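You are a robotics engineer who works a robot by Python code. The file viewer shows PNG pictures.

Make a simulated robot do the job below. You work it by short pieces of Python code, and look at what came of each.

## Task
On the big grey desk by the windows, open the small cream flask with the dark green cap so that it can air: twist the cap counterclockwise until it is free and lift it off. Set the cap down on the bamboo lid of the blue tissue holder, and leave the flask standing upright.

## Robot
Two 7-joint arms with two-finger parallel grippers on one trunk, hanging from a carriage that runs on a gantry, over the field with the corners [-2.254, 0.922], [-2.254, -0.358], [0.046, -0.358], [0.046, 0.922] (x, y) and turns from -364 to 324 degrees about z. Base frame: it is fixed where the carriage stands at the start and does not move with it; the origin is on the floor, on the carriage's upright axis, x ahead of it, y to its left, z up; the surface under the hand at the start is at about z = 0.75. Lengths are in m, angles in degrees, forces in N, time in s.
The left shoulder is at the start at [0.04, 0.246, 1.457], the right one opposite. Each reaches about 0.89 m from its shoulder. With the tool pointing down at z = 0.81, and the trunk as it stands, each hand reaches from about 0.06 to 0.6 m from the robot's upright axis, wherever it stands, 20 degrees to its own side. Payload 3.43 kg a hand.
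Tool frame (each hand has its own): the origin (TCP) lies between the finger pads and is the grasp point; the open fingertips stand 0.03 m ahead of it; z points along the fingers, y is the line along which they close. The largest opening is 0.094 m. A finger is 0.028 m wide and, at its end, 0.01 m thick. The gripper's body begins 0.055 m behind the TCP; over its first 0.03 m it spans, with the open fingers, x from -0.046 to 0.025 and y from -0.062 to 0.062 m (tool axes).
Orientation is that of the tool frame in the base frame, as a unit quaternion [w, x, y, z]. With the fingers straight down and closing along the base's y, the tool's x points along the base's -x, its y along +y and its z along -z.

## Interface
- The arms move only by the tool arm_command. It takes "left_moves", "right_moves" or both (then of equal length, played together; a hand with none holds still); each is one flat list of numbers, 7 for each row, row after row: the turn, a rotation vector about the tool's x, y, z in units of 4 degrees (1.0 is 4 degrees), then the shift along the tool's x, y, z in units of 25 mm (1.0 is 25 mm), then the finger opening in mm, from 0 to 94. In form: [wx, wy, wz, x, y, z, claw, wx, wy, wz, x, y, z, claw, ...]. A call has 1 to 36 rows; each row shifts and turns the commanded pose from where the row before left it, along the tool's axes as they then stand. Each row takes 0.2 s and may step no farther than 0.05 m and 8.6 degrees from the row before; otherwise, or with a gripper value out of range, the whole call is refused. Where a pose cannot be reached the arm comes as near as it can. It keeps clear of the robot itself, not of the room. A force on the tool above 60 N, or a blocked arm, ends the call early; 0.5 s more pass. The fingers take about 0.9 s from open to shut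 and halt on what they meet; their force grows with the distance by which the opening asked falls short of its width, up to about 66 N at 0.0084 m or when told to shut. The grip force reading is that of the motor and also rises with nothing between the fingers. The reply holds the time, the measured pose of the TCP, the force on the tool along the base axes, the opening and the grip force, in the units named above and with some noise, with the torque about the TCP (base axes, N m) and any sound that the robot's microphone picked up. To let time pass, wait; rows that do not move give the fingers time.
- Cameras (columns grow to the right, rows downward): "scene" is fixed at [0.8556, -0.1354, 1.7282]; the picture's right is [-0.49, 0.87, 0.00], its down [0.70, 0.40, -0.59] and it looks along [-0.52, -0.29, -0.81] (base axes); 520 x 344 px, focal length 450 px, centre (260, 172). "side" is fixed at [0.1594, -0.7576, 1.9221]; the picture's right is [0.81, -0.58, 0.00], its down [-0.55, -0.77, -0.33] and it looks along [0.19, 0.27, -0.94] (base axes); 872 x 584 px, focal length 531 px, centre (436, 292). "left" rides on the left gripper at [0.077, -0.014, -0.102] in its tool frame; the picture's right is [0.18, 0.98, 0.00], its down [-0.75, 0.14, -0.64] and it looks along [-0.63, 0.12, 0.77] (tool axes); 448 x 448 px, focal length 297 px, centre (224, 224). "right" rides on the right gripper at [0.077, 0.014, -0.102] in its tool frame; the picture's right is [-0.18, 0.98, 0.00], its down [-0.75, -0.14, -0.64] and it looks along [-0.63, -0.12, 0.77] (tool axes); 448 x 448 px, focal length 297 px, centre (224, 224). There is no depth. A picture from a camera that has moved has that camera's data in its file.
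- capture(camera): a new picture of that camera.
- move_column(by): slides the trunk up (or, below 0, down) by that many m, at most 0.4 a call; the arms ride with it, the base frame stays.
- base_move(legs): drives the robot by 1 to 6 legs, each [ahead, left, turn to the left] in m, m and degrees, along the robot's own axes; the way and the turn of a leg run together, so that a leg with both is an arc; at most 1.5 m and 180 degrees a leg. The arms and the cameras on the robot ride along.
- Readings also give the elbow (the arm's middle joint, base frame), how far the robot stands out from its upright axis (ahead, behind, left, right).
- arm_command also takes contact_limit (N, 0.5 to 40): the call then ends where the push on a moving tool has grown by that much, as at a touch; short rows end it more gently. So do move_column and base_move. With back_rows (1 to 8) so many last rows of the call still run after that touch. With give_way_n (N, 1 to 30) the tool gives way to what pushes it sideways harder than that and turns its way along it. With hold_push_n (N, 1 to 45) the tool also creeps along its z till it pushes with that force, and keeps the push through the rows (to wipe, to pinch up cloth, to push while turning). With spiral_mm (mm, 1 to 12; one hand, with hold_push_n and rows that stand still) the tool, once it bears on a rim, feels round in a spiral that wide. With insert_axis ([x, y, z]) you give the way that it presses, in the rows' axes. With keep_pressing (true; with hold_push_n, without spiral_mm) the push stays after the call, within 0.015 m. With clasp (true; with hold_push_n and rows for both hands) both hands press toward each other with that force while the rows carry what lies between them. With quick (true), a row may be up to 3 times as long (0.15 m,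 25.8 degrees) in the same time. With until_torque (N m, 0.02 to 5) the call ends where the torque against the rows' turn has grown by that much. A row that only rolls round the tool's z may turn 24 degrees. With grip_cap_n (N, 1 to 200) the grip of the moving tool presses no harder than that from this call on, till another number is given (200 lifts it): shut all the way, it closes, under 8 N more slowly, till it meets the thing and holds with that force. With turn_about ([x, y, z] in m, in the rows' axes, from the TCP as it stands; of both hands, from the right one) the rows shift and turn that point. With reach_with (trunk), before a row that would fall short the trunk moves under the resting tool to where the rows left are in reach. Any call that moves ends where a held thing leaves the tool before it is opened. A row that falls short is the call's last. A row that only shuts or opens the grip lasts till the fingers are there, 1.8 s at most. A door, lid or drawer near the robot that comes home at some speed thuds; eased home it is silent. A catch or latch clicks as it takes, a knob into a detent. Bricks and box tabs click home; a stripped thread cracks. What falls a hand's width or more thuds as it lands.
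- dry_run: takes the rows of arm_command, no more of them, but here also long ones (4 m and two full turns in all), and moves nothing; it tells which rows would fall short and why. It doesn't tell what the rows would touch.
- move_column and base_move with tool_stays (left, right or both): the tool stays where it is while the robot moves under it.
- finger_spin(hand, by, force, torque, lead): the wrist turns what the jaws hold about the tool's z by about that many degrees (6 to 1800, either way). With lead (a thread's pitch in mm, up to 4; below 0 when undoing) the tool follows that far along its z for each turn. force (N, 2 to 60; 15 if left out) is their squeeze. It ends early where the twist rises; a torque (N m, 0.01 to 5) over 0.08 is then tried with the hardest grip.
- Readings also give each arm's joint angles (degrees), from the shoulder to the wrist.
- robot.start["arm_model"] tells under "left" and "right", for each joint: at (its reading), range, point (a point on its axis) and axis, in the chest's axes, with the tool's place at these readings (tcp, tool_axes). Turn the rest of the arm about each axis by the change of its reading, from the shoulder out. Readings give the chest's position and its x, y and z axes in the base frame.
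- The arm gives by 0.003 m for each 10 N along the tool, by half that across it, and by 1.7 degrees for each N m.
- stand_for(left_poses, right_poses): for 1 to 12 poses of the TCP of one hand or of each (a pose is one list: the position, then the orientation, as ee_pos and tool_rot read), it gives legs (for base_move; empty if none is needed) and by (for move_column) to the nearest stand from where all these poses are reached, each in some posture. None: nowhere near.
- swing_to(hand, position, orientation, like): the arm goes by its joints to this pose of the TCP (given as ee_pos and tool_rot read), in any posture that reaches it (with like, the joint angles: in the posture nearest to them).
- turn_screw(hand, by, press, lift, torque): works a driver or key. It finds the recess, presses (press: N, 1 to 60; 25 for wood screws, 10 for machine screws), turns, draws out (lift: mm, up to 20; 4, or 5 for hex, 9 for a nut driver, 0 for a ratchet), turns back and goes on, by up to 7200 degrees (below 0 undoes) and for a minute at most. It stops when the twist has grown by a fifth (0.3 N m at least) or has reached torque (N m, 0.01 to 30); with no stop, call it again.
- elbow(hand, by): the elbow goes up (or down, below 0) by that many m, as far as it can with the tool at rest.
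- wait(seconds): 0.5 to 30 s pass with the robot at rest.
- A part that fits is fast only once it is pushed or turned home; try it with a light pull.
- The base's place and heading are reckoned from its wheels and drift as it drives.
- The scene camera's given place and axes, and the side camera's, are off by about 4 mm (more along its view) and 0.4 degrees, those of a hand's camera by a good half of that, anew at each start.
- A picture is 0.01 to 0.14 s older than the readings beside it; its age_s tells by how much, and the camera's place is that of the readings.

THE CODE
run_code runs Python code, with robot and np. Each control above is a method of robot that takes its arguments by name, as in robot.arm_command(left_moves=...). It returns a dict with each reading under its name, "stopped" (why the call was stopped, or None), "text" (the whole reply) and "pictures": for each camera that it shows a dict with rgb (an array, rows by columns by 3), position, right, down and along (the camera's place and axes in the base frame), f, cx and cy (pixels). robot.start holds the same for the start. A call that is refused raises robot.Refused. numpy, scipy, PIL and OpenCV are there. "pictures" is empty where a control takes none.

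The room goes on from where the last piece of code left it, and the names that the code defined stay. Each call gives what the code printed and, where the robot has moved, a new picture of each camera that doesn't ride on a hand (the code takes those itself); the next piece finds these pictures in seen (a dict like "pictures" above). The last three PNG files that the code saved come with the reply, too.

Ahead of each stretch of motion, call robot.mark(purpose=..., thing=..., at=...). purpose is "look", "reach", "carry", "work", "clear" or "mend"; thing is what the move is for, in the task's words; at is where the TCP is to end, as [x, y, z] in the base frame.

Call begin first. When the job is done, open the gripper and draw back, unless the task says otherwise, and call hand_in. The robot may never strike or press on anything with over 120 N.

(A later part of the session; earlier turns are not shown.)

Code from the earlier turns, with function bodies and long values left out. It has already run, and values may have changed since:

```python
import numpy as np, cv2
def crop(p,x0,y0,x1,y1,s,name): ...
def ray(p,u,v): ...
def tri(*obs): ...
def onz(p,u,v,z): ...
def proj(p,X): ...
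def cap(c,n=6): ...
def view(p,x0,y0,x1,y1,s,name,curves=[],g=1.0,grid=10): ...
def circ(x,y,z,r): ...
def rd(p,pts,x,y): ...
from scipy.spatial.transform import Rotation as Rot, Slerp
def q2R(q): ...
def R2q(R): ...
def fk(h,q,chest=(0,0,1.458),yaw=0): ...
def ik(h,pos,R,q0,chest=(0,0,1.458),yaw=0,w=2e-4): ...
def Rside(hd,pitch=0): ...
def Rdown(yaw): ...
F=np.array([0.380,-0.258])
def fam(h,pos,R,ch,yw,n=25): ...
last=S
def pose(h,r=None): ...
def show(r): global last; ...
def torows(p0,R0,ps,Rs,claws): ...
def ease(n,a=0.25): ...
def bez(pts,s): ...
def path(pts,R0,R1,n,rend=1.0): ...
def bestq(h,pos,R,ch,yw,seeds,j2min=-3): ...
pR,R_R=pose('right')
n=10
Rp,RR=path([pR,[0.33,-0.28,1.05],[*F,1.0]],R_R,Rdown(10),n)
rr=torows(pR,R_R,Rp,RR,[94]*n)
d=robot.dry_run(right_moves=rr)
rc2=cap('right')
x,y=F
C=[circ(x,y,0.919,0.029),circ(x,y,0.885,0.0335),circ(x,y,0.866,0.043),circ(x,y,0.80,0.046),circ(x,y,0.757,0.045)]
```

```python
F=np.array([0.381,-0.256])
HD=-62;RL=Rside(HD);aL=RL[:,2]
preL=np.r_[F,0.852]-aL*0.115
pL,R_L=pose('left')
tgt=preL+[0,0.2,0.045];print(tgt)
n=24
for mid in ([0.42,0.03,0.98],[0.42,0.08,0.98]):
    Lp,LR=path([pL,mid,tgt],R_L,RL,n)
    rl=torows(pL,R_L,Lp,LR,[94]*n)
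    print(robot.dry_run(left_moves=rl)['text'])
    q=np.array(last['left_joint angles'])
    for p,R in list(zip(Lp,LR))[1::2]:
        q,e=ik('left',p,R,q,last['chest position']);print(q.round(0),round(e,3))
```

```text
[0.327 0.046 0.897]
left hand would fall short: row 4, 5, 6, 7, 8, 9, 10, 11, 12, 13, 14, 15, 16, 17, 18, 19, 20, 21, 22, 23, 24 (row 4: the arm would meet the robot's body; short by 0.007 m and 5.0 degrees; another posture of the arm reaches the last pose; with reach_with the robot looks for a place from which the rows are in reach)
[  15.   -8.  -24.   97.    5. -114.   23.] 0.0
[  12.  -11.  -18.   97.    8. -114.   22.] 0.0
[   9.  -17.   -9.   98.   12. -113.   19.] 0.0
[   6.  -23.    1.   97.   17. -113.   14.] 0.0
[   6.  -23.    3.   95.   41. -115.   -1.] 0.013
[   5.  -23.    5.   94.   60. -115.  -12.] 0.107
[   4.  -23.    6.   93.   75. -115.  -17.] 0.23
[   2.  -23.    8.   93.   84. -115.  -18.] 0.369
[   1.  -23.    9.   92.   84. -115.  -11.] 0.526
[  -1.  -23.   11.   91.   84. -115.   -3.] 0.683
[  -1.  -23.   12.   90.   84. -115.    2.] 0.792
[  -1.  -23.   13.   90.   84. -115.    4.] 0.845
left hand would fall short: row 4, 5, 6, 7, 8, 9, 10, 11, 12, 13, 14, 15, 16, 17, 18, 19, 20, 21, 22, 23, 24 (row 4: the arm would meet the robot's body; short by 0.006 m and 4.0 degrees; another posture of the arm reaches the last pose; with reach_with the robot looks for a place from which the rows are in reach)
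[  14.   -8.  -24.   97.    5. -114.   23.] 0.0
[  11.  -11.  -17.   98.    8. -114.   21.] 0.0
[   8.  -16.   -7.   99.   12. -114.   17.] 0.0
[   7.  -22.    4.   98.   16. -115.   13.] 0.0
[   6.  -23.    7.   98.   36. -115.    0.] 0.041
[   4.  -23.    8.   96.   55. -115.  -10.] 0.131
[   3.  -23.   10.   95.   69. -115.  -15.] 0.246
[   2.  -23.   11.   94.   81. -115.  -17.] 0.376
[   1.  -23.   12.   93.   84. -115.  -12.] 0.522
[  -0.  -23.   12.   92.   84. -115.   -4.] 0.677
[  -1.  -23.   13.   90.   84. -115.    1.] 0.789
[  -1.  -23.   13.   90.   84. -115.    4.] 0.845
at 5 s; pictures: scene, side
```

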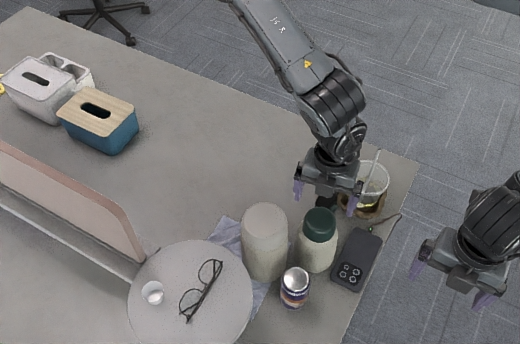

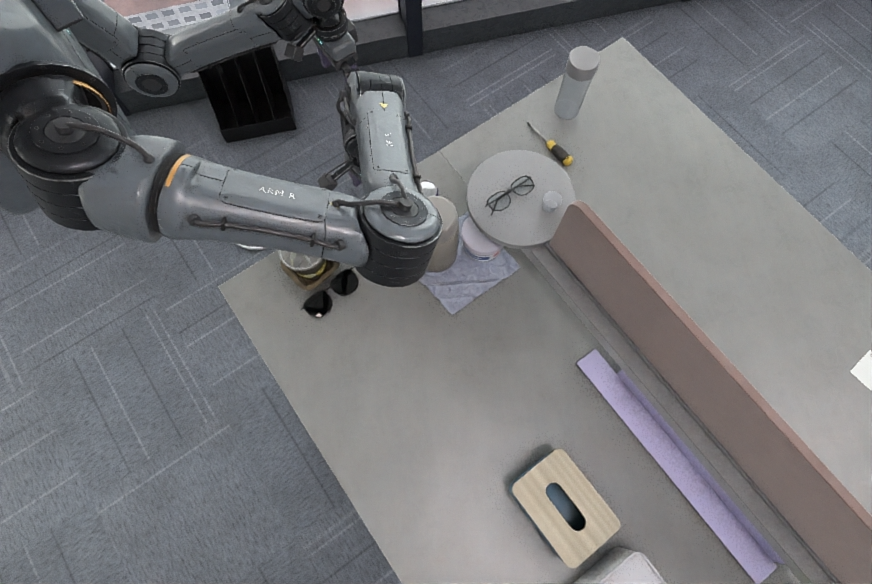

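```python
ch=np.array(last['chest position'])
q0=np.array(last['left_joint angles'])
q1,e,m=bestq('left',tgt,RL,ch,0,[[-16,12,-3,76,-62,25,159]]);print(q1,e,m)
n=28
Lp=[];LR=[]
dp0=pL-fk('left',q0,ch)[0][-1]
for u in ease(n,0.2):
    p,R=fk('left',q0+(q1-q0)*u,ch);Lp.append(p[-1]+dp0*(1-u));LR.append(Rot.from_matrix(R).as_matrix())
Lp[-1]=tgt;LR[-1]=RL
rl=torows(pL,R_L,Lp,LR,[94]*n)
A=np.array(rl).reshape(-1,7);print(np.linalg.norm(A[:,:3],axis=1)*4,np.linalg.norm(A[:,3:6],axis=1)*25)
print(robot.dry_run(left_moves=rl)['text'])
for p,R in list(zip(Lp,LR))[::2]: print(p,'cam',p+R@[0.077,-0.014,-0.102],'wrist',p-R[:,2]*0.19,'tips',p+R@[0,.055,.03],p+R@[0,-.055,.03])
```

```text
[-13.632  13.067  -5.025  72.395 -62.636  26.92  157.769] 4.2751391843758034e-05 14.231093506598256
[1.397 2.271 3.189 4.065 4.908 5.083 5.07  5.111 5.204 5.345 5.526 5.743 5.986 6.25  6.527 6.811 7.098 7.382 7.659 7.926 8.18  8.419 8.64  8.427 6.972 5.434
 3.84  2.211] [ 5.227  8.943 12.35  15.312 17.697 17.226 15.917 14.702 13.622 12.716 12.021 11.563 11.353 11.379 11.616 12.027 12.572 13.218 13.938 14.712 15.53  16.383
 17.269 17.324 14.716 11.724  8.424  4.903]
left hand would fall short: row 11 (row 11: the arm would meet the robot's body; short by 0.005 m and 2.0 degrees; another posture of the arm reaches the last pose; with reach_with the robot looks for a place from which the rows are in reach)
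[ 0.465 -0.006  1.044] cam [ 0.387 -0.021  1.145] wrist [ 0.462 -0.006  1.234] tips [0.465 0.049 1.014] [ 0.467 -0.061  1.015]
[ 0.476 -0.002  1.027] cam [ 0.393 -0.022  1.123] wrist [0.462 0.    1.216] tips [0.474 0.052 0.996] [ 0.483 -0.057  0.998]
[0.492 0.003 0.998] cam [ 0.402 -0.022  1.087] wrist [0.459 0.011 1.185] tips [0.486 0.055 0.964] [ 0.508 -0.052  0.973]
[0.504 0.006 0.967] cam [ 0.41  -0.023  1.05 ] wrist [0.452 0.026 1.149] tips [0.495 0.054 0.928] [ 0.528 -0.049  0.949]
[0.509 0.006 0.939] cam [ 0.412 -0.023  1.019] wrist [0.441 0.041 1.114] tips [0.498 0.048 0.894] [ 0.54  -0.047  0.93 ]
[0.506 0.004 0.915] cam [ 0.409 -0.023  0.996] wrist [0.428 0.058 1.079] tips [0.494 0.037 0.863] [ 0.543 -0.046  0.914]
[0.496 0.001 0.895] cam [ 0.401 -0.02   0.979] wrist [0.411 0.076 1.047] tips [0.481 0.023 0.838] [ 0.538 -0.045  0.903]
[ 0.48  -0.003  0.879] cam [ 0.388 -0.013  0.969] wrist [0.391 0.095 1.016] tips [0.462 0.006 0.82 ] [ 0.525 -0.042  0.895]
[ 0.457 -0.004  0.869] cam [ 0.372 -0.001  0.966] wrist [0.368 0.115 0.988] tips [ 0.436 -0.01   0.811] [ 0.507 -0.036  0.89 ]
[ 0.43  -0.002  0.866] cam [0.354 0.018 0.967] wrist [0.342 0.136 0.962] tips [ 0.405 -0.023  0.812] [ 0.484 -0.025  0.888]
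[0.401 0.004 0.868] cam [0.335 0.045 0.97 ] wrist [0.315 0.157 0.939] tips [ 0.371 -0.03   0.825] [ 0.458 -0.011  0.888]
[0.371 0.015 0.876] cam [0.317 0.08  0.974] wrist [0.285 0.179 0.92 ] tips [ 0.337 -0.029  0.848] [0.431 0.009 0.89 ]
[0.345 0.031 0.887] cam [0.302 0.115 0.975] wrist [0.258 0.199 0.906] tips [ 0.31  -0.02   0.875] [0.407 0.029 0.894]
[0.33  0.043 0.895] cam [0.293 0.137 0.974] wrist [0.242 0.211 0.899] tips [ 0.296 -0.01   0.893] [0.393 0.042 0.896]
at 5 s; pictures: scene, side
```

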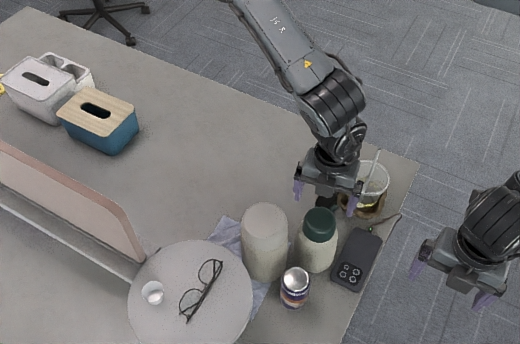

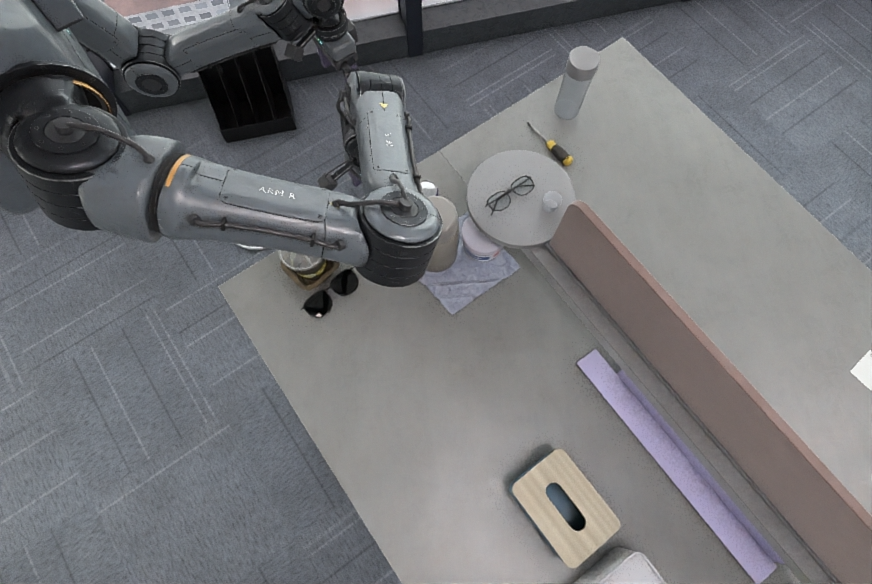

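```python
ok=False
for lead in (0.5,1.0):
    n=29;Lp=[];LR=[]
    for u in ease(n,0.15):
        uu=np.full(7,u);uu[1]=u+lead*u*(1-u)
        p,R=fk('left',q0+(q1-q0)*uu,ch);Lp.append(p[-1]+dp0*(1-u));LR.append(Rot.from_matrix(R).as_matrix())
    Lp[-1]=tgt;LR[-1]=RL
    rl=torows(pL,R_L,Lp,LR,[94]*n);A=np.array(rl).reshape(-1,7)
    mx=np.linalg.norm(A[:,:3],axis=1).max()*4
    t=robot.dry_run(left_moves=rl)['text'];print(lead,mx,t,np.min(Lp,0))
    if t.startswith('every') and mx<8.55: ok=True;break
if ok:
    robot.mark(purpose='reach',thing='small cream flask',at=[*map(float,preL)])
    show(robot.arm_command(left_moves=rl))
```

```text
0.5 8.3972360054735 left hand would fall short: row 12 (row 12: the arm would meet the robot's body; short by 0.004 m and 2.0 degrees; another posture of the arm reaches the last pose; with reach_with the robot looks for a place from which the rows are in reach) [ 0.327 -0.005  0.859]
1.0 8.651893291118217 left hand would fall short: row 13 (row 13: the arm would meet the robot's body; short by 0.01 m and 5.0 degrees; another posture of the arm reaches the last pose; with reach_with the robot looks for a place from which the rows are in reach) [ 0.327 -0.004  0.852]
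at 5 s; pictures: scene, side
```

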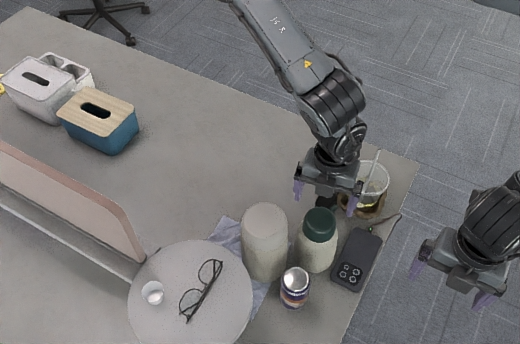

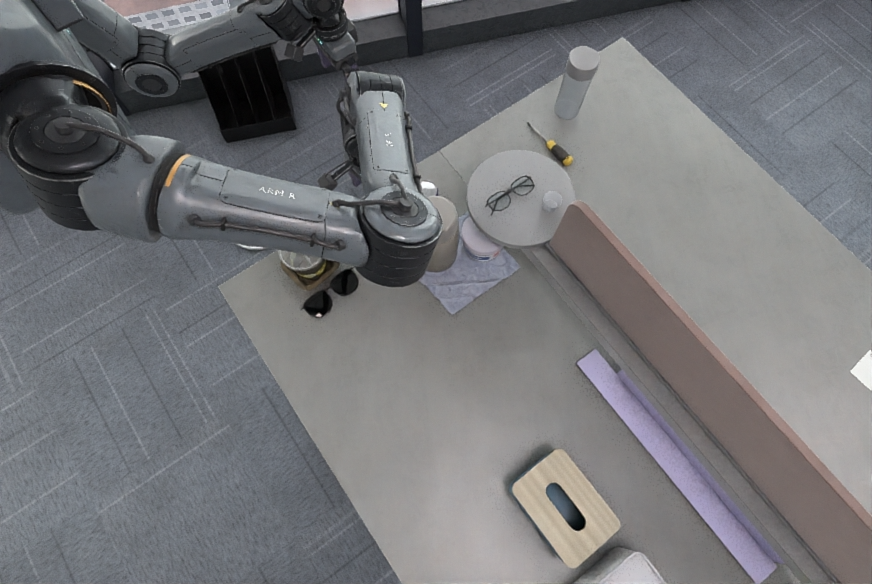

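```python
ok=False
for l5,l6,l2 in [(-0.5,0,0),(0,0.5,0),(-0.5,0.5,0),(0.5,0,0),(0,0,-0.5),(-0.9,0.5,0),(-0.5,0.9,0)]:
    n=30;Lp=[];LR=[]
    for u in ease(n,0.15):
        uu=np.full(7,u);uu[4]=u+l5*u*(1-u);uu[5]=u+l6*u*(1-u);uu[1]=u+l2*u*(1-u)
        p,R=fk('left',q0+(q1-q0)*uu,ch);Lp.append(p[-1]+dp0*(1-u));LR.append(Rot.from_matrix(R).as_matrix())
    Lp[-1]=tgt;LR[-1]=RL
    rl=torows(pL,R_L,Lp,LR,[94]*n);A=np.array(rl).reshape(-1,7)
    mx=np.linalg.norm(A[:,:3],axis=1).max()*4
    t=robot.dry_run(left_moves=rl)['text'];print(l5,l6,l2,round(mx,2),t[:130],np.min(Lp,0),np.max(Lp,0))
    if t.startswith('every') and mx<8.55: ok=True;break
if ok:
    for p,R in list(zip(Lp,LR))[::3]: print(p,'tips',p+R@[0,.055,.03],p+R@[0,-.055,.03])
```

```text
-0.5 0 0 8.19 left hand would fall short: row 12 (row 12: the arm would meet the robot's body; short by 0.005 m and 3.0 degrees; another posture [ 0.327 -0.006  0.862] [0.52  0.046 1.045]
0 0.5 0 7.26 every row is in reach [ 0.327 -0.028  0.897] [0.541 0.046 1.045]
[ 0.467 -0.007  1.045] tips [0.467 0.048 1.014] [ 0.469 -0.062  1.015]
[ 0.501 -0.008  1.015] tips [0.5   0.044 0.98 ] [ 0.515 -0.064  0.992]
[ 0.532 -0.013  0.984] tips [0.531 0.031 0.939] [ 0.558 -0.07   0.975]
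[ 0.541 -0.021  0.96 ] tips [0.542 0.011 0.906] [ 0.574 -0.074  0.968]
[ 0.531 -0.027  0.941] tips [ 0.531 -0.012  0.88 ] [ 0.567 -0.073  0.964]
[ 0.505 -0.028  0.926] tips [ 0.501 -0.032  0.863] [ 0.546 -0.062  0.959]
[ 0.468 -0.021  0.914] tips [ 0.456 -0.044  0.857] [ 0.515 -0.043  0.95 ]
[ 0.425 -0.007  0.906] tips [ 0.403 -0.046  0.862] [ 0.478 -0.018  0.937]
[0.379 0.015 0.9  ] tips [ 0.349 -0.034  0.875] [0.439 0.012 0.92 ]
[0.338 0.038 0.898] tips [ 0.304 -0.014  0.892] [0.401 0.038 0.902]
at 5 s; pictures: scene, side
```

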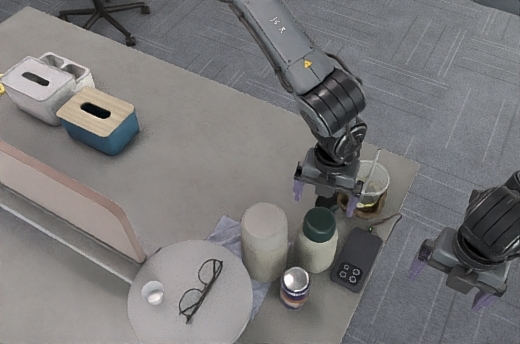

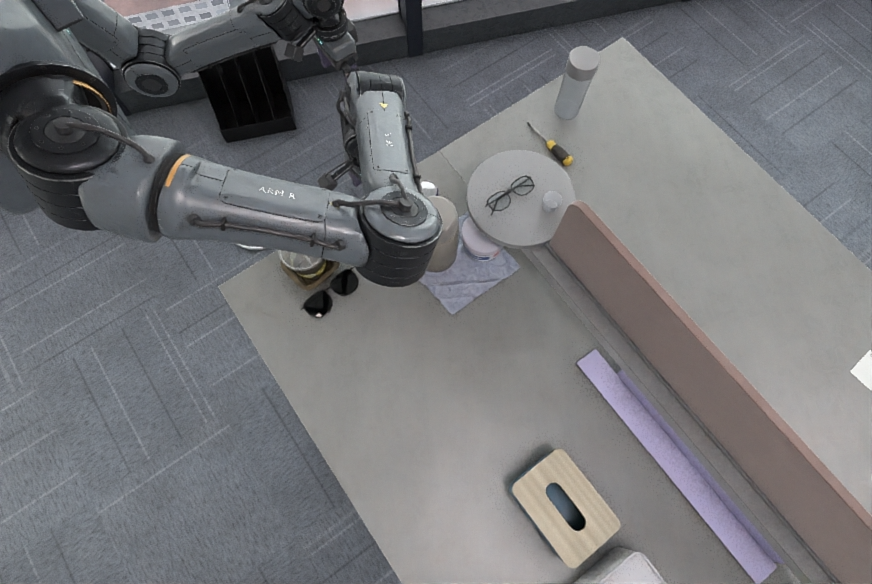

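```python
robot.mark(purpose='reach',thing='small cream flask',at=[*map(float,preL)])
show(robot.arm_command(left_moves=rl))
p,R=pose('left');print(p-tgt,np.degrees(Rot.from_matrix(RL.T@R).as_rotvec()))
```

```text
t: 11.9
left_ee_pos: [0.3279, 0.046, 0.8973]
left_tool_rot: [0.364, 0.604, -0.366, 0.607]
left_force: [-0.2, 0.2, -0.1]
left_ft_torque: [0.01, 0.02, 0.01]
left_width: 0.0941
left_grip_force: 0.0
left_joint angles: [-12.3, 6.0, 6.6, 68.4, -74.2, 18.1, 150.5]
left_elbow: [-0.0027, 0.2387, 1.098]
right_ee_pos: [0.3807, -0.2567, 0.9995]
right_tool_rot: [0.0, -0.085, 0.996, 0.002]
right_force: [-0.2, 0.0, 0.4]
right_ft_torque: [-0.01, -0.05, 0.01]
right_width: 0.0943
right_grip_force: 0.0
right_joint angles: [71.7, 46.2, -98.9, 112.0, -73.7, -19.9, 144.1]
right_elbow: [0.2802, -0.513, 1.3502]
left joints allow a turn about the tool's z of: [360.0, -20.0]
trunk travel left (down, up): [-0.586, 0.195]
robot x, y, heading: [0.0017, -0.0446, -0.4]
stands out: [0.467, 0.094, 0.38, 0.54]
chest position: [0.0004, -0.0431, 1.4337]
chest axes: [[1.0, -0.0014, 0.0001], [0.0014, 1.0, 0.0], [-0.0001, 0.0, 1.0]]
[0.001 0.    0.   ] [-0.164  0.125  0.264]
at 12 s; pictures: scene, side
```

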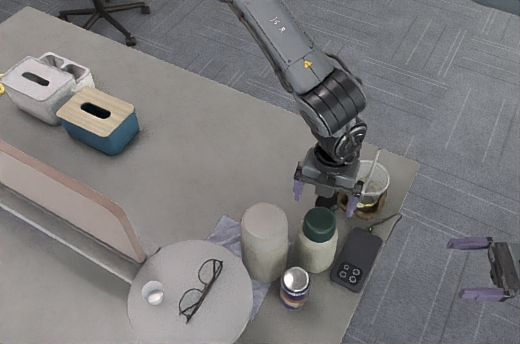

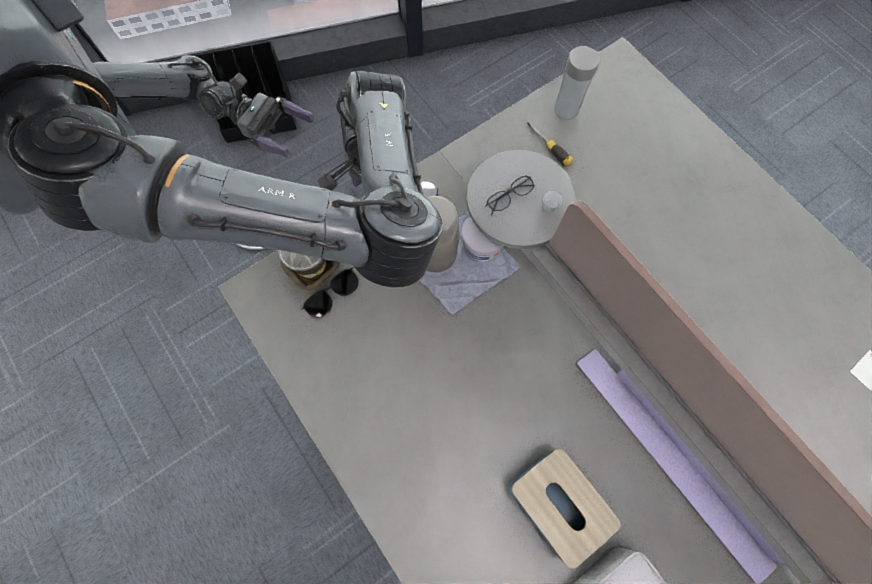

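```python
show(robot.base_move(legs=[[0,-0.2,0]],tool_stays='right'))
if last['robot x, y, heading'][1]<-0.22 and not last['stopped']:
    show(robot.move_column(by=-0.045,tool_stays='right'))
lc=cap('left');rc3=cap('right')
x,y=F
C=[circ(x,y,0.92,0.029),circ(x,y,0.885,0.033),circ(x,y,0.866,0.043),circ(x,y,0.80,0.0455),circ(x,y,0.757,0.044)]
view(lc,0,0,448,448,2,'a.png',C,g=0.8,grid=50)
view(rc3,0,0,448,448,2,'b.png',C,g=0.8,grid=50)
```

```text
t: 16.5
left_ee_pos: [0.3277, -0.1559, 0.8972]
left_tool_rot: [0.364, 0.604, -0.366, 0.607]
left_force: [-0.2, -0.2, 0.3]
left_ft_torque: [-0.01, 0.03, -0.02]
left_width: 0.0941
left_grip_force: 0.0
left_joint angles: [-12.1, 6.1, 6.5, 67.8, -74.3, 18.3, 150.1]
left_elbow: [0.0009, 0.042, 1.0997]
right_ee_pos: [0.3802, -0.2588, 0.9986]
right_tool_rot: [0.0, -0.084, 0.996, 0.002]
right_force: [-0.3, 0.4, -0.1]
right_ft_torque: [-0.04, -0.02, 0.0]
right_width: 0.0943
right_grip_force: 0.0
right_joint angles: [70.2, 13.1, -96.8, 95.7, -80.4, -20.3, 162.1]
right_elbow: [0.3539, -0.5383, 1.3151]
trunk travel left (down, up): [-0.587, 0.194]
robot x, y, heading: [-0.0001, -0.2418, -0.2]
stands out: [0.464, 0.094, 0.38, 0.354]
chest position: [0.0004, -0.2439, 1.4344]
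chest axes: [[1.0, -0.004, 0.0], [0.004, 1.0, 0.0003], [0.0, -0.0003, 1.0]]
t: 18.0
left_ee_pos: [0.3285, -0.1563, 0.8526]
left_tool_rot: [0.365, 0.603, -0.367, 0.607]
left_force: [0.1, -0.3, 0.0]
left_ft_torque: [0.03, 0.05, 0.01]
left_width: 0.0941
left_grip_force: 0.1
left_joint angles: [-12.1, 6.0, 6.6, 67.9, -74.4, 18.2, 150.1]
left_elbow: [-0.0008, 0.0411, 1.0537]
right_ee_pos: [0.3802, -0.2592, 0.9989]
right_tool_rot: [0.0, -0.084, 0.996, 0.002]
right_force: [0.2, -0.3, -0.5]
right_ft_torque: [0.0, -0.02, 0.01]
right_width: 0.0943
right_grip_force: 0.1
right_joint angles: [75.4, 13.6, -95.5, 100.8, -83.7, -15.6, 167.1]
right_elbow: [0.3619, -0.5426, 1.3024]
trunk travel left (down, up): [-0.542, 0.239]
robot x, y, heading: [-0.0001, -0.2419, -0.2]
stands out: [0.455, 0.094, 0.38, 0.352]
chest position: [-0.001, -0.2435, 1.389]
chest axes: [[1.0, -0.004, 0.0], [0.004, 1.0, 0.0], [0.0, 0.0, 1.0]]
at 18 s; pictures: scene, side, a.png, b.png
```

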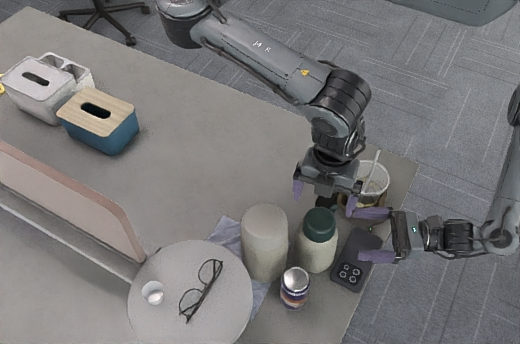

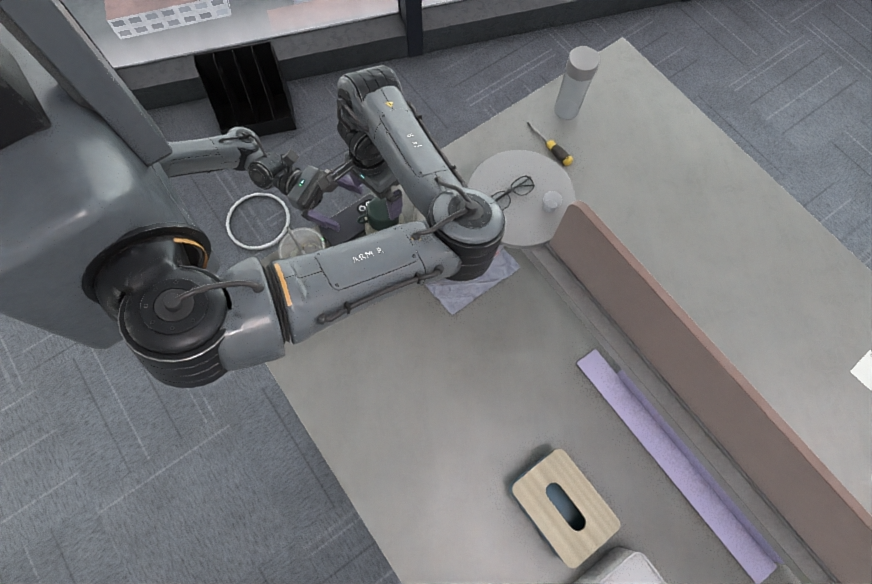

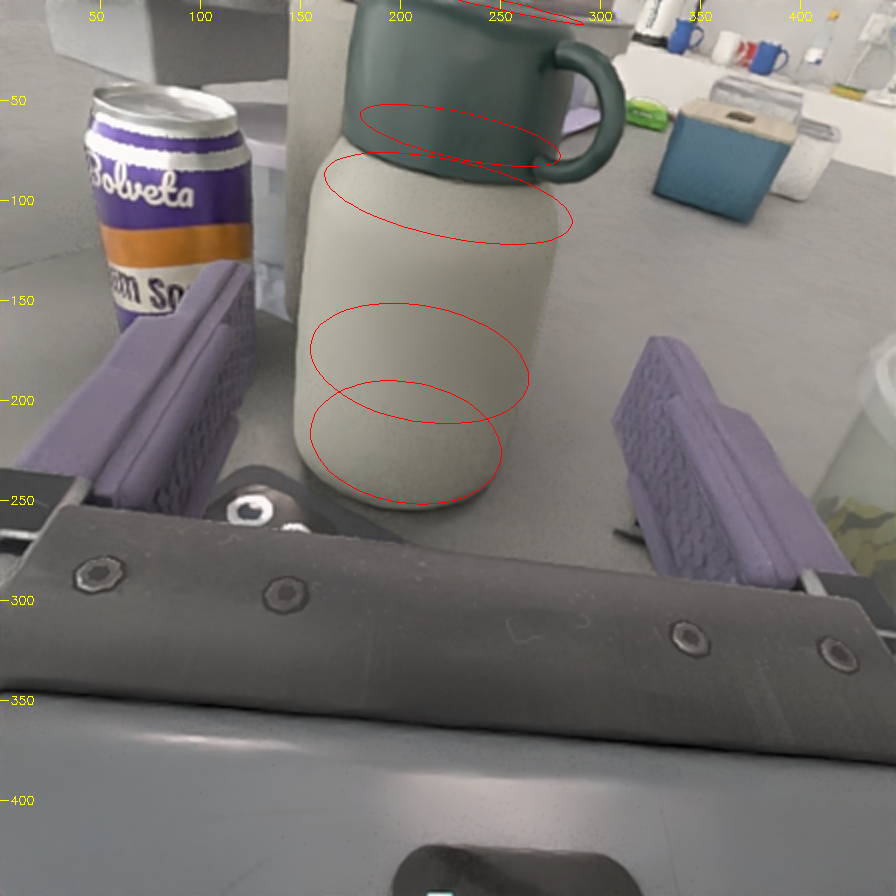

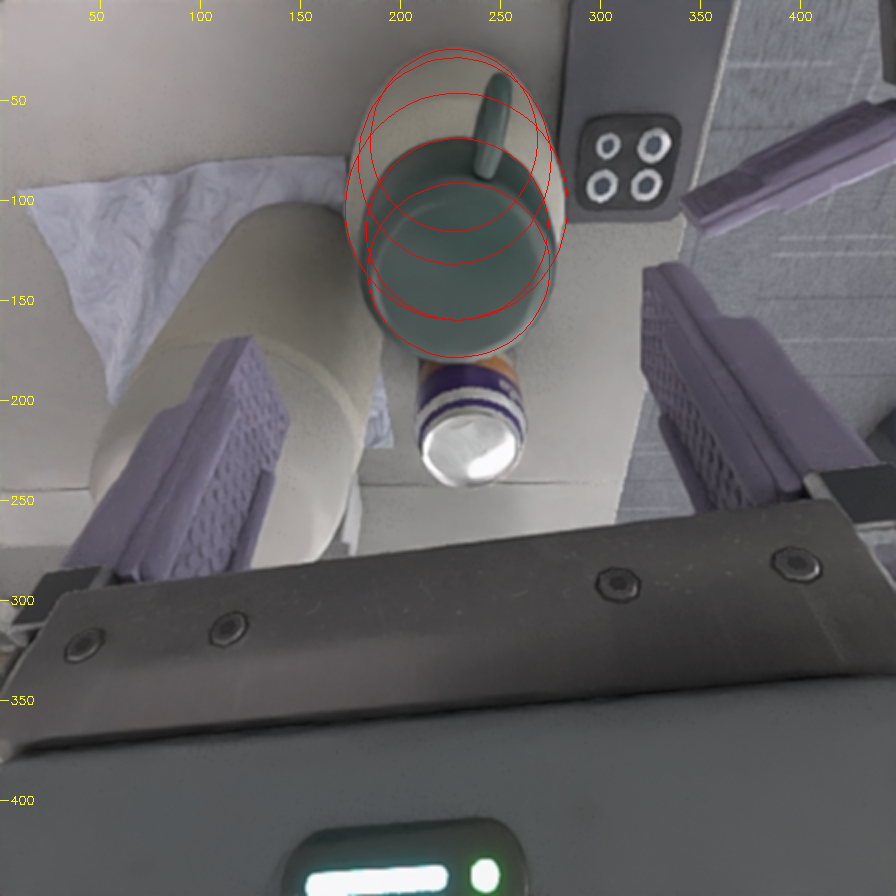

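```python
pL,R_L=pose('left');pR,R_R=pose('right')
def toolpt(p,u,v,pt,Rt,zt=0.03):
    o,d=ray(p,u,v);o=Rt.T@(o-pt);d=Rt.T@d;return o+d*(zt-o[2])/d[2]
view(lc,90,0,350,270,4,'a.png',g=0.9)
view(lc,90,115,150,215,10,'b.png',g=0.8)
view(lc,290,150,360,250,10,'c.png',g=0.8)
print(R_L.T@(lc['position']-pL))
```

```text
[ 0.076 -0.013 -0.102]
at 18 s; pictures: a.png, b.png, c.png
```

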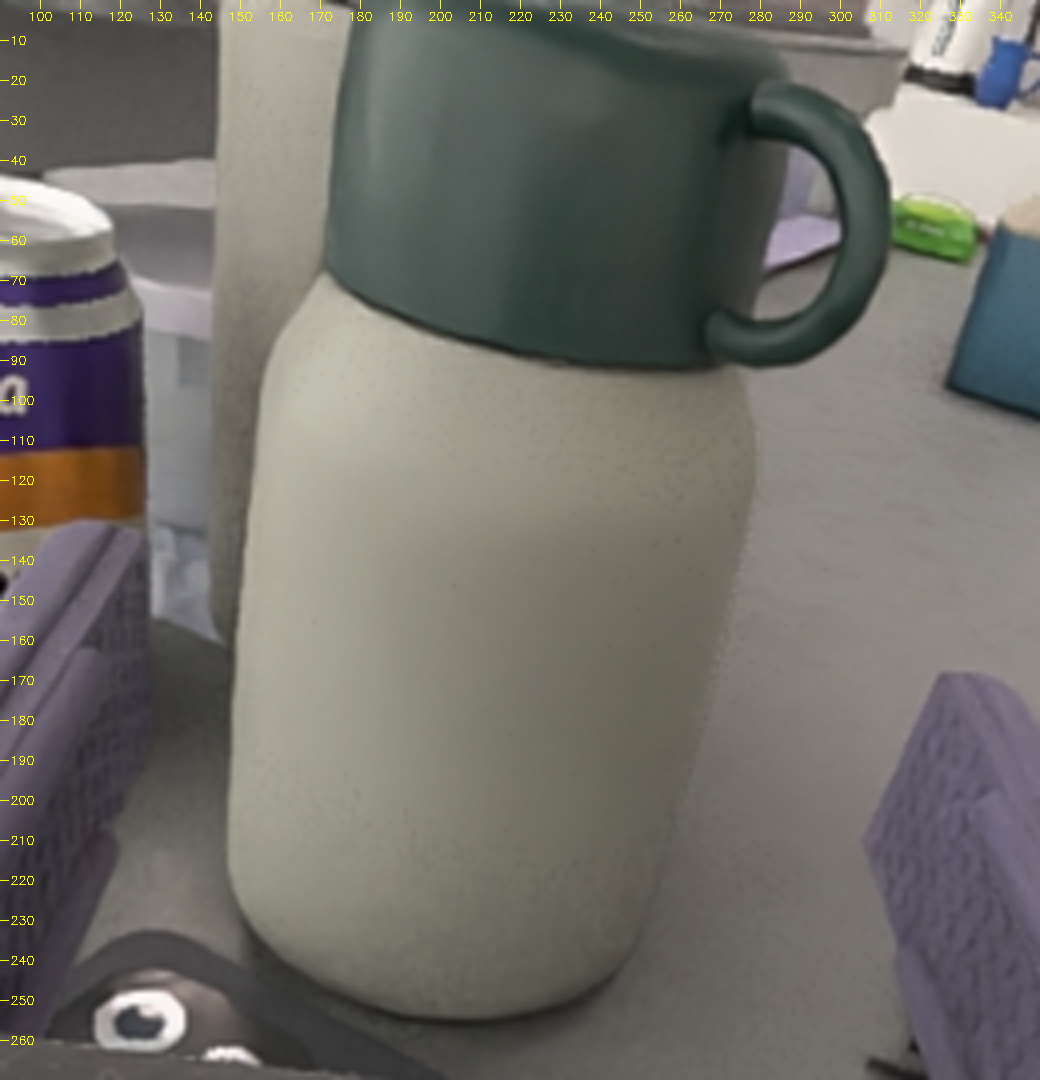

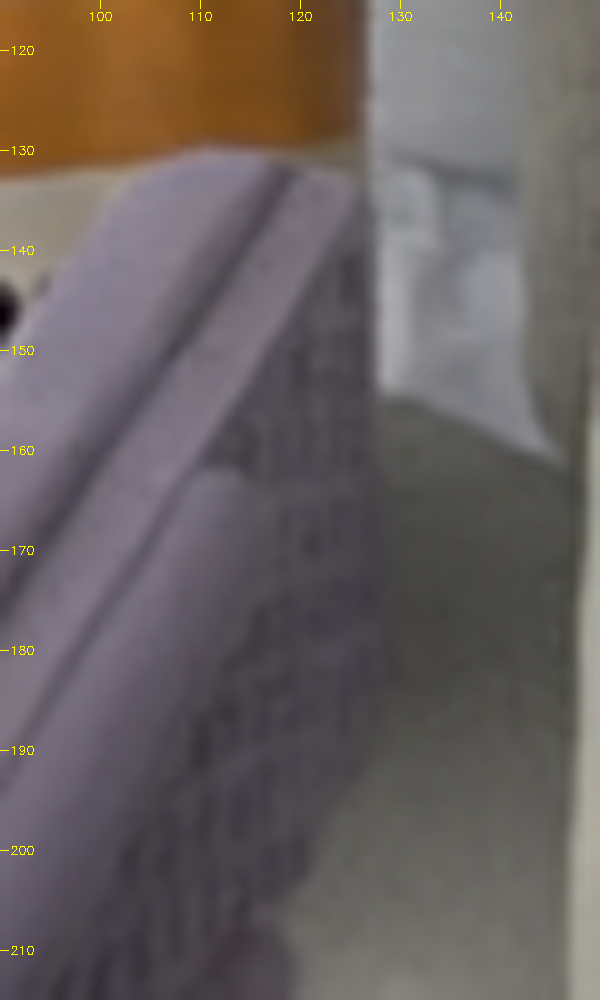

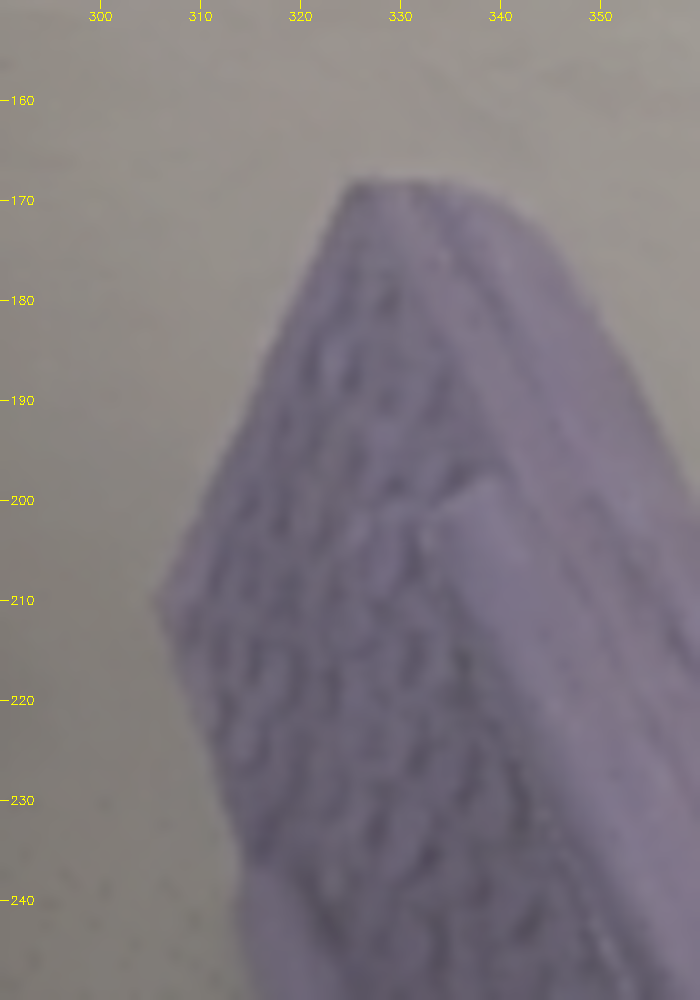

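```python
np.set_printoptions(precision=4)
print('L tips',[toolpt(lc,u,v,pL,R_L) for u,v in [(126,133),(129,181),(324.5,168.5),(305.5,210)]])
print('R tips',[toolpt(rc3,u,v,pR,R_R) for u,v in [(448-126,133),(448-127.5,181),(448-323,168.5),(448-303,210)]])
Lft=[(155,100),(152.7,120),(150.3,140),(148.7,160),(147.5,180),(147,200),(147,213)]
Rgt=[(278.8,112),(277.5,130),(273,150),(268,170),(263,190),(257,210),(252,226)]
for xy in [(0.381,-0.256),(0.383,-0.255),(0.384,-0.254),(0.383,-0.257)]:
    print(xy);print(rd(lc,Lft,*xy));print(rd(lc,Rgt,*xy));print(' cap',rd(lc,[(177,5),(173.5,35),(171,63)],*xy),rd(lc,[(287,18),(283.5,52),(279,76)],*xy))
view(rc3,150,10,310,200,5,'a.png',g=0.7)
view(rc3,95,150,165,250,9,'b.png',g=0.7)
view(rc3,300,115,360,215,9,'c.png',g=0.7)
```

```text
L tips [array([ 0.0128, -0.0473,  0.03  ]), array([-0.0132, -0.0464,  0.03  ]), array([0.0122, 0.0499, 0.03  ]), array([-0.0143,  0.0499,  0.03  ])]
R tips [array([0.0155, 0.0483, 0.03  ]), array([-0.0106,  0.0482,  0.03  ]), array([ 0.0146, -0.0479,  0.03  ]), array([-0.012 , -0.0472,  0.03  ])]
(0.381, -0.256)
[(0.0473, 0.857), (0.0484, 0.843), (0.0497, 0.828), (0.0505, 0.812), (0.0511, 0.794), (0.0512, 0.774), (0.0509, 0.76)]
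[(-0.0384, 0.865), (-0.0412, 0.853), (-0.0423, 0.838), (-0.0432, 0.821), (-0.0442, 0.803), (-0.0445, 0.782), (-0.0445, 0.764)]
 cap [(0.0368, 0.911), (0.0377, 0.896), (0.0382, 0.881)] [(-0.0275, 0.917), (-0.0307, 0.9), (-0.032, 0.886)]
(0.383, -0.255)
[(0.0451, 0.857), (0.0462, 0.843), (0.0475, 0.828), (0.0483, 0.812), (0.0489, 0.794), (0.049, 0.774), (0.0488, 0.76)]
[(-0.0406, 0.865), (-0.0434, 0.853), (-0.0445, 0.838), (-0.0454, 0.821), (-0.0464, 0.803), (-0.0466, 0.783), (-0.0467, 0.765)]
 cap [(0.0346, 0.911), (0.0355, 0.896), (0.036, 0.881)] [(-0.0297, 0.917), (-0.0329, 0.9), (-0.0342, 0.886)]
(0.384, -0.254)
[(0.0437, 0.857), (0.0448, 0.843), (0.0461, 0.828), (0.0469, 0.812), (0.0475, 0.794), (0.0476, 0.774), (0.0473, 0.76)]
[(-0.0418, 0.865), (-0.0446, 0.853), (-0.0457, 0.838), (-0.0466, 0.822), (-0.0476, 0.804), (-0.0478, 0.783), (-0.0479, 0.765)]
 cap [(0.0332, 0.911), (0.0341, 0.896), (0.0346, 0.881)] [(-0.0309, 0.917), (-0.0342, 0.9), (-0.0354, 0.886)]
(0.383, -0.257)
[(0.0463, 0.857), (0.0474, 0.843), (0.0487, 0.827), (0.0495, 0.811), (0.0501, 0.793), (0.0502, 0.773), (0.05, 0.759)]
[(-0.0401, 0.864), (-0.0429, 0.852), (-0.0441, 0.837), (-0.045, 0.82), (-0.0459, 0.802), (-0.0462, 0.781), (-0.0463, 0.763)]
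 cap [(0.0357, 0.911), (0.0366, 0.896), (0.0371, 0.88)] [(-0.0291, 0.917), (-0.0324, 0.9), (-0.0336, 0.886)]
at 18 s; pictures: a.png, b.png, c.png
```

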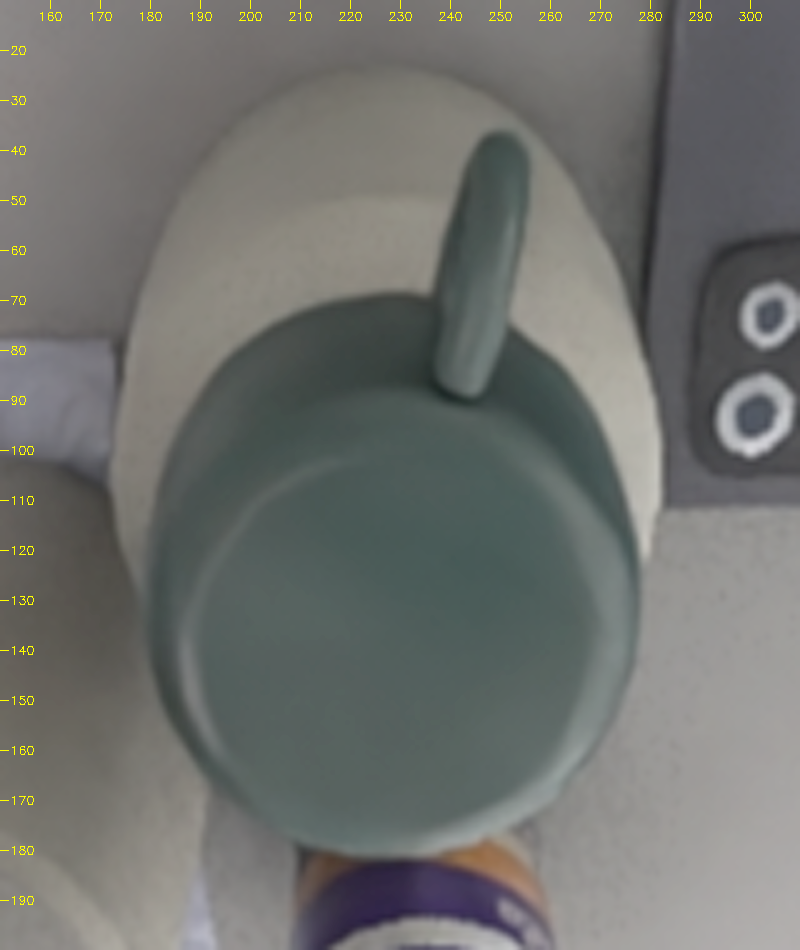

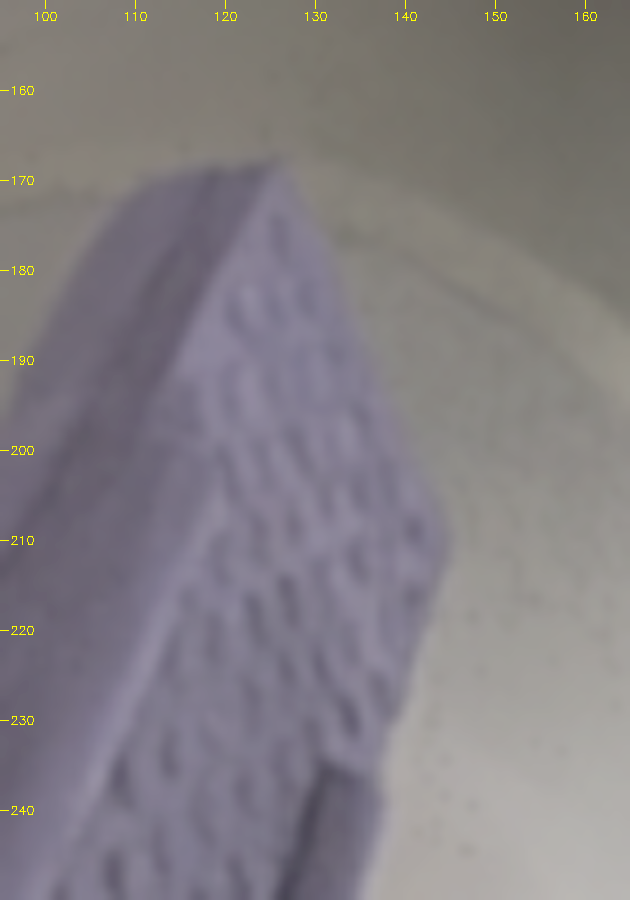

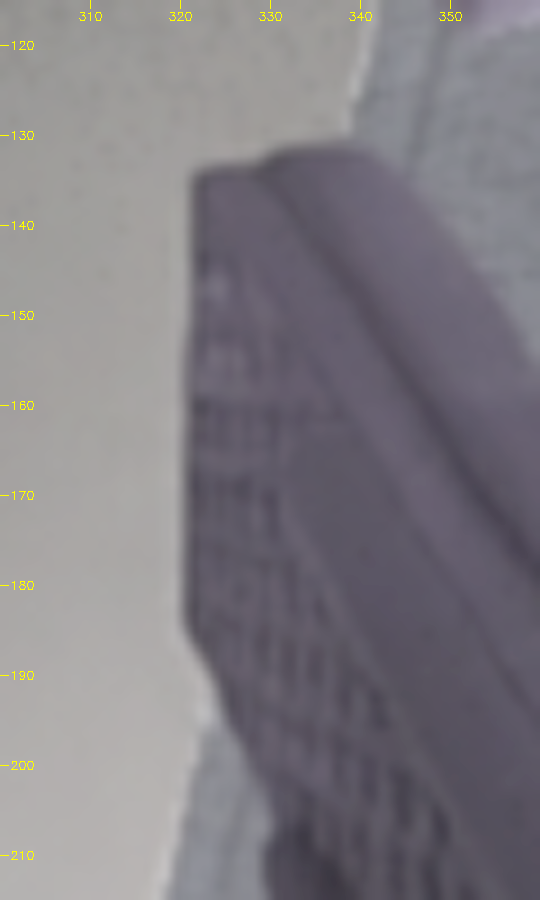

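```python
FL=np.array([0.3848,-0.2542]);ZL=0.855
def go(h,pts,R1,n,claw,**kw):
    p0,R0=pose(h);ps,Rs=path([p0]+list(pts),R0,R1,n)
    cl=[claw]*n if np.isscalar(claw) else claw
    rows=torows(p0,R0,ps,Rs,cl);t=robot.dry_run(**{h+'_moves':rows})['text']
    if not t.startswith('every'): print('DRY',t);return None
    r=robot.arm_command(**{h+'_moves':rows},**kw);show(r);return r
g=np.r_[FL,ZL]
robot.mark(purpose='reach',thing='small cream flask',at=[*map(float,g-aL*0.005)])
go('left',[g-aL*0.085,g-aL*0.046],RL,7,94)
lc2=cap('left');rc4=cap('right');pL,R_L=pose('left')
view(lc2,60,20,380,300,3,'a.png',g=0.9)
view(rc4,140,0,400,220,4,'b.png',g=0.8)
```

```text
t: 19.9
left_ee_pos: [0.3632, -0.2123, 0.8535]
left_tool_rot: [0.365, 0.606, -0.361, 0.607]
left_force: [-0.5, -0.4, -0.2]
left_ft_torque: [0.03, 0.03, 0.01]
left_width: 0.0941
left_grip_force: 0.0
left_joint angles: [-7.7, 1.6, 2.3, 65.0, -68.4, 15.5, 150.9]
left_elbow: [0.0242, 0.0112, 1.0498]
right_ee_pos: [0.3803, -0.2591, 0.9987]
right_tool_rot: [0.001, -0.084, 0.996, 0.001]
right_force: [-0.3, 0.4, 0.4]
right_ft_torque: [0.0, -0.01, 0.0]
right_width: 0.0943
right_grip_force: 0.1
right_joint angles: [75.4, 13.5, -95.5, 100.8, -83.7, -15.6, 167.1]
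right_elbow: [0.3619, -0.5426, 1.3024]
left joints allow a turn about the tool's z of: [360.0, -30.0]
trunk travel left (down, up): [-0.542, 0.239]
robot x, y, heading: [-0.0001, -0.2418, -0.2]
stands out: [0.455, 0.094, 0.32, 0.352]
chest position: [-0.0009, -0.2434, 1.3892]
chest axes: [[1.0, -0.004, 0.0001], [0.004, 1.0, 0.0], [-0.0001, 0.0, 1.0]]
at 20 s; pictures: scene, side, a.png, b.png
```

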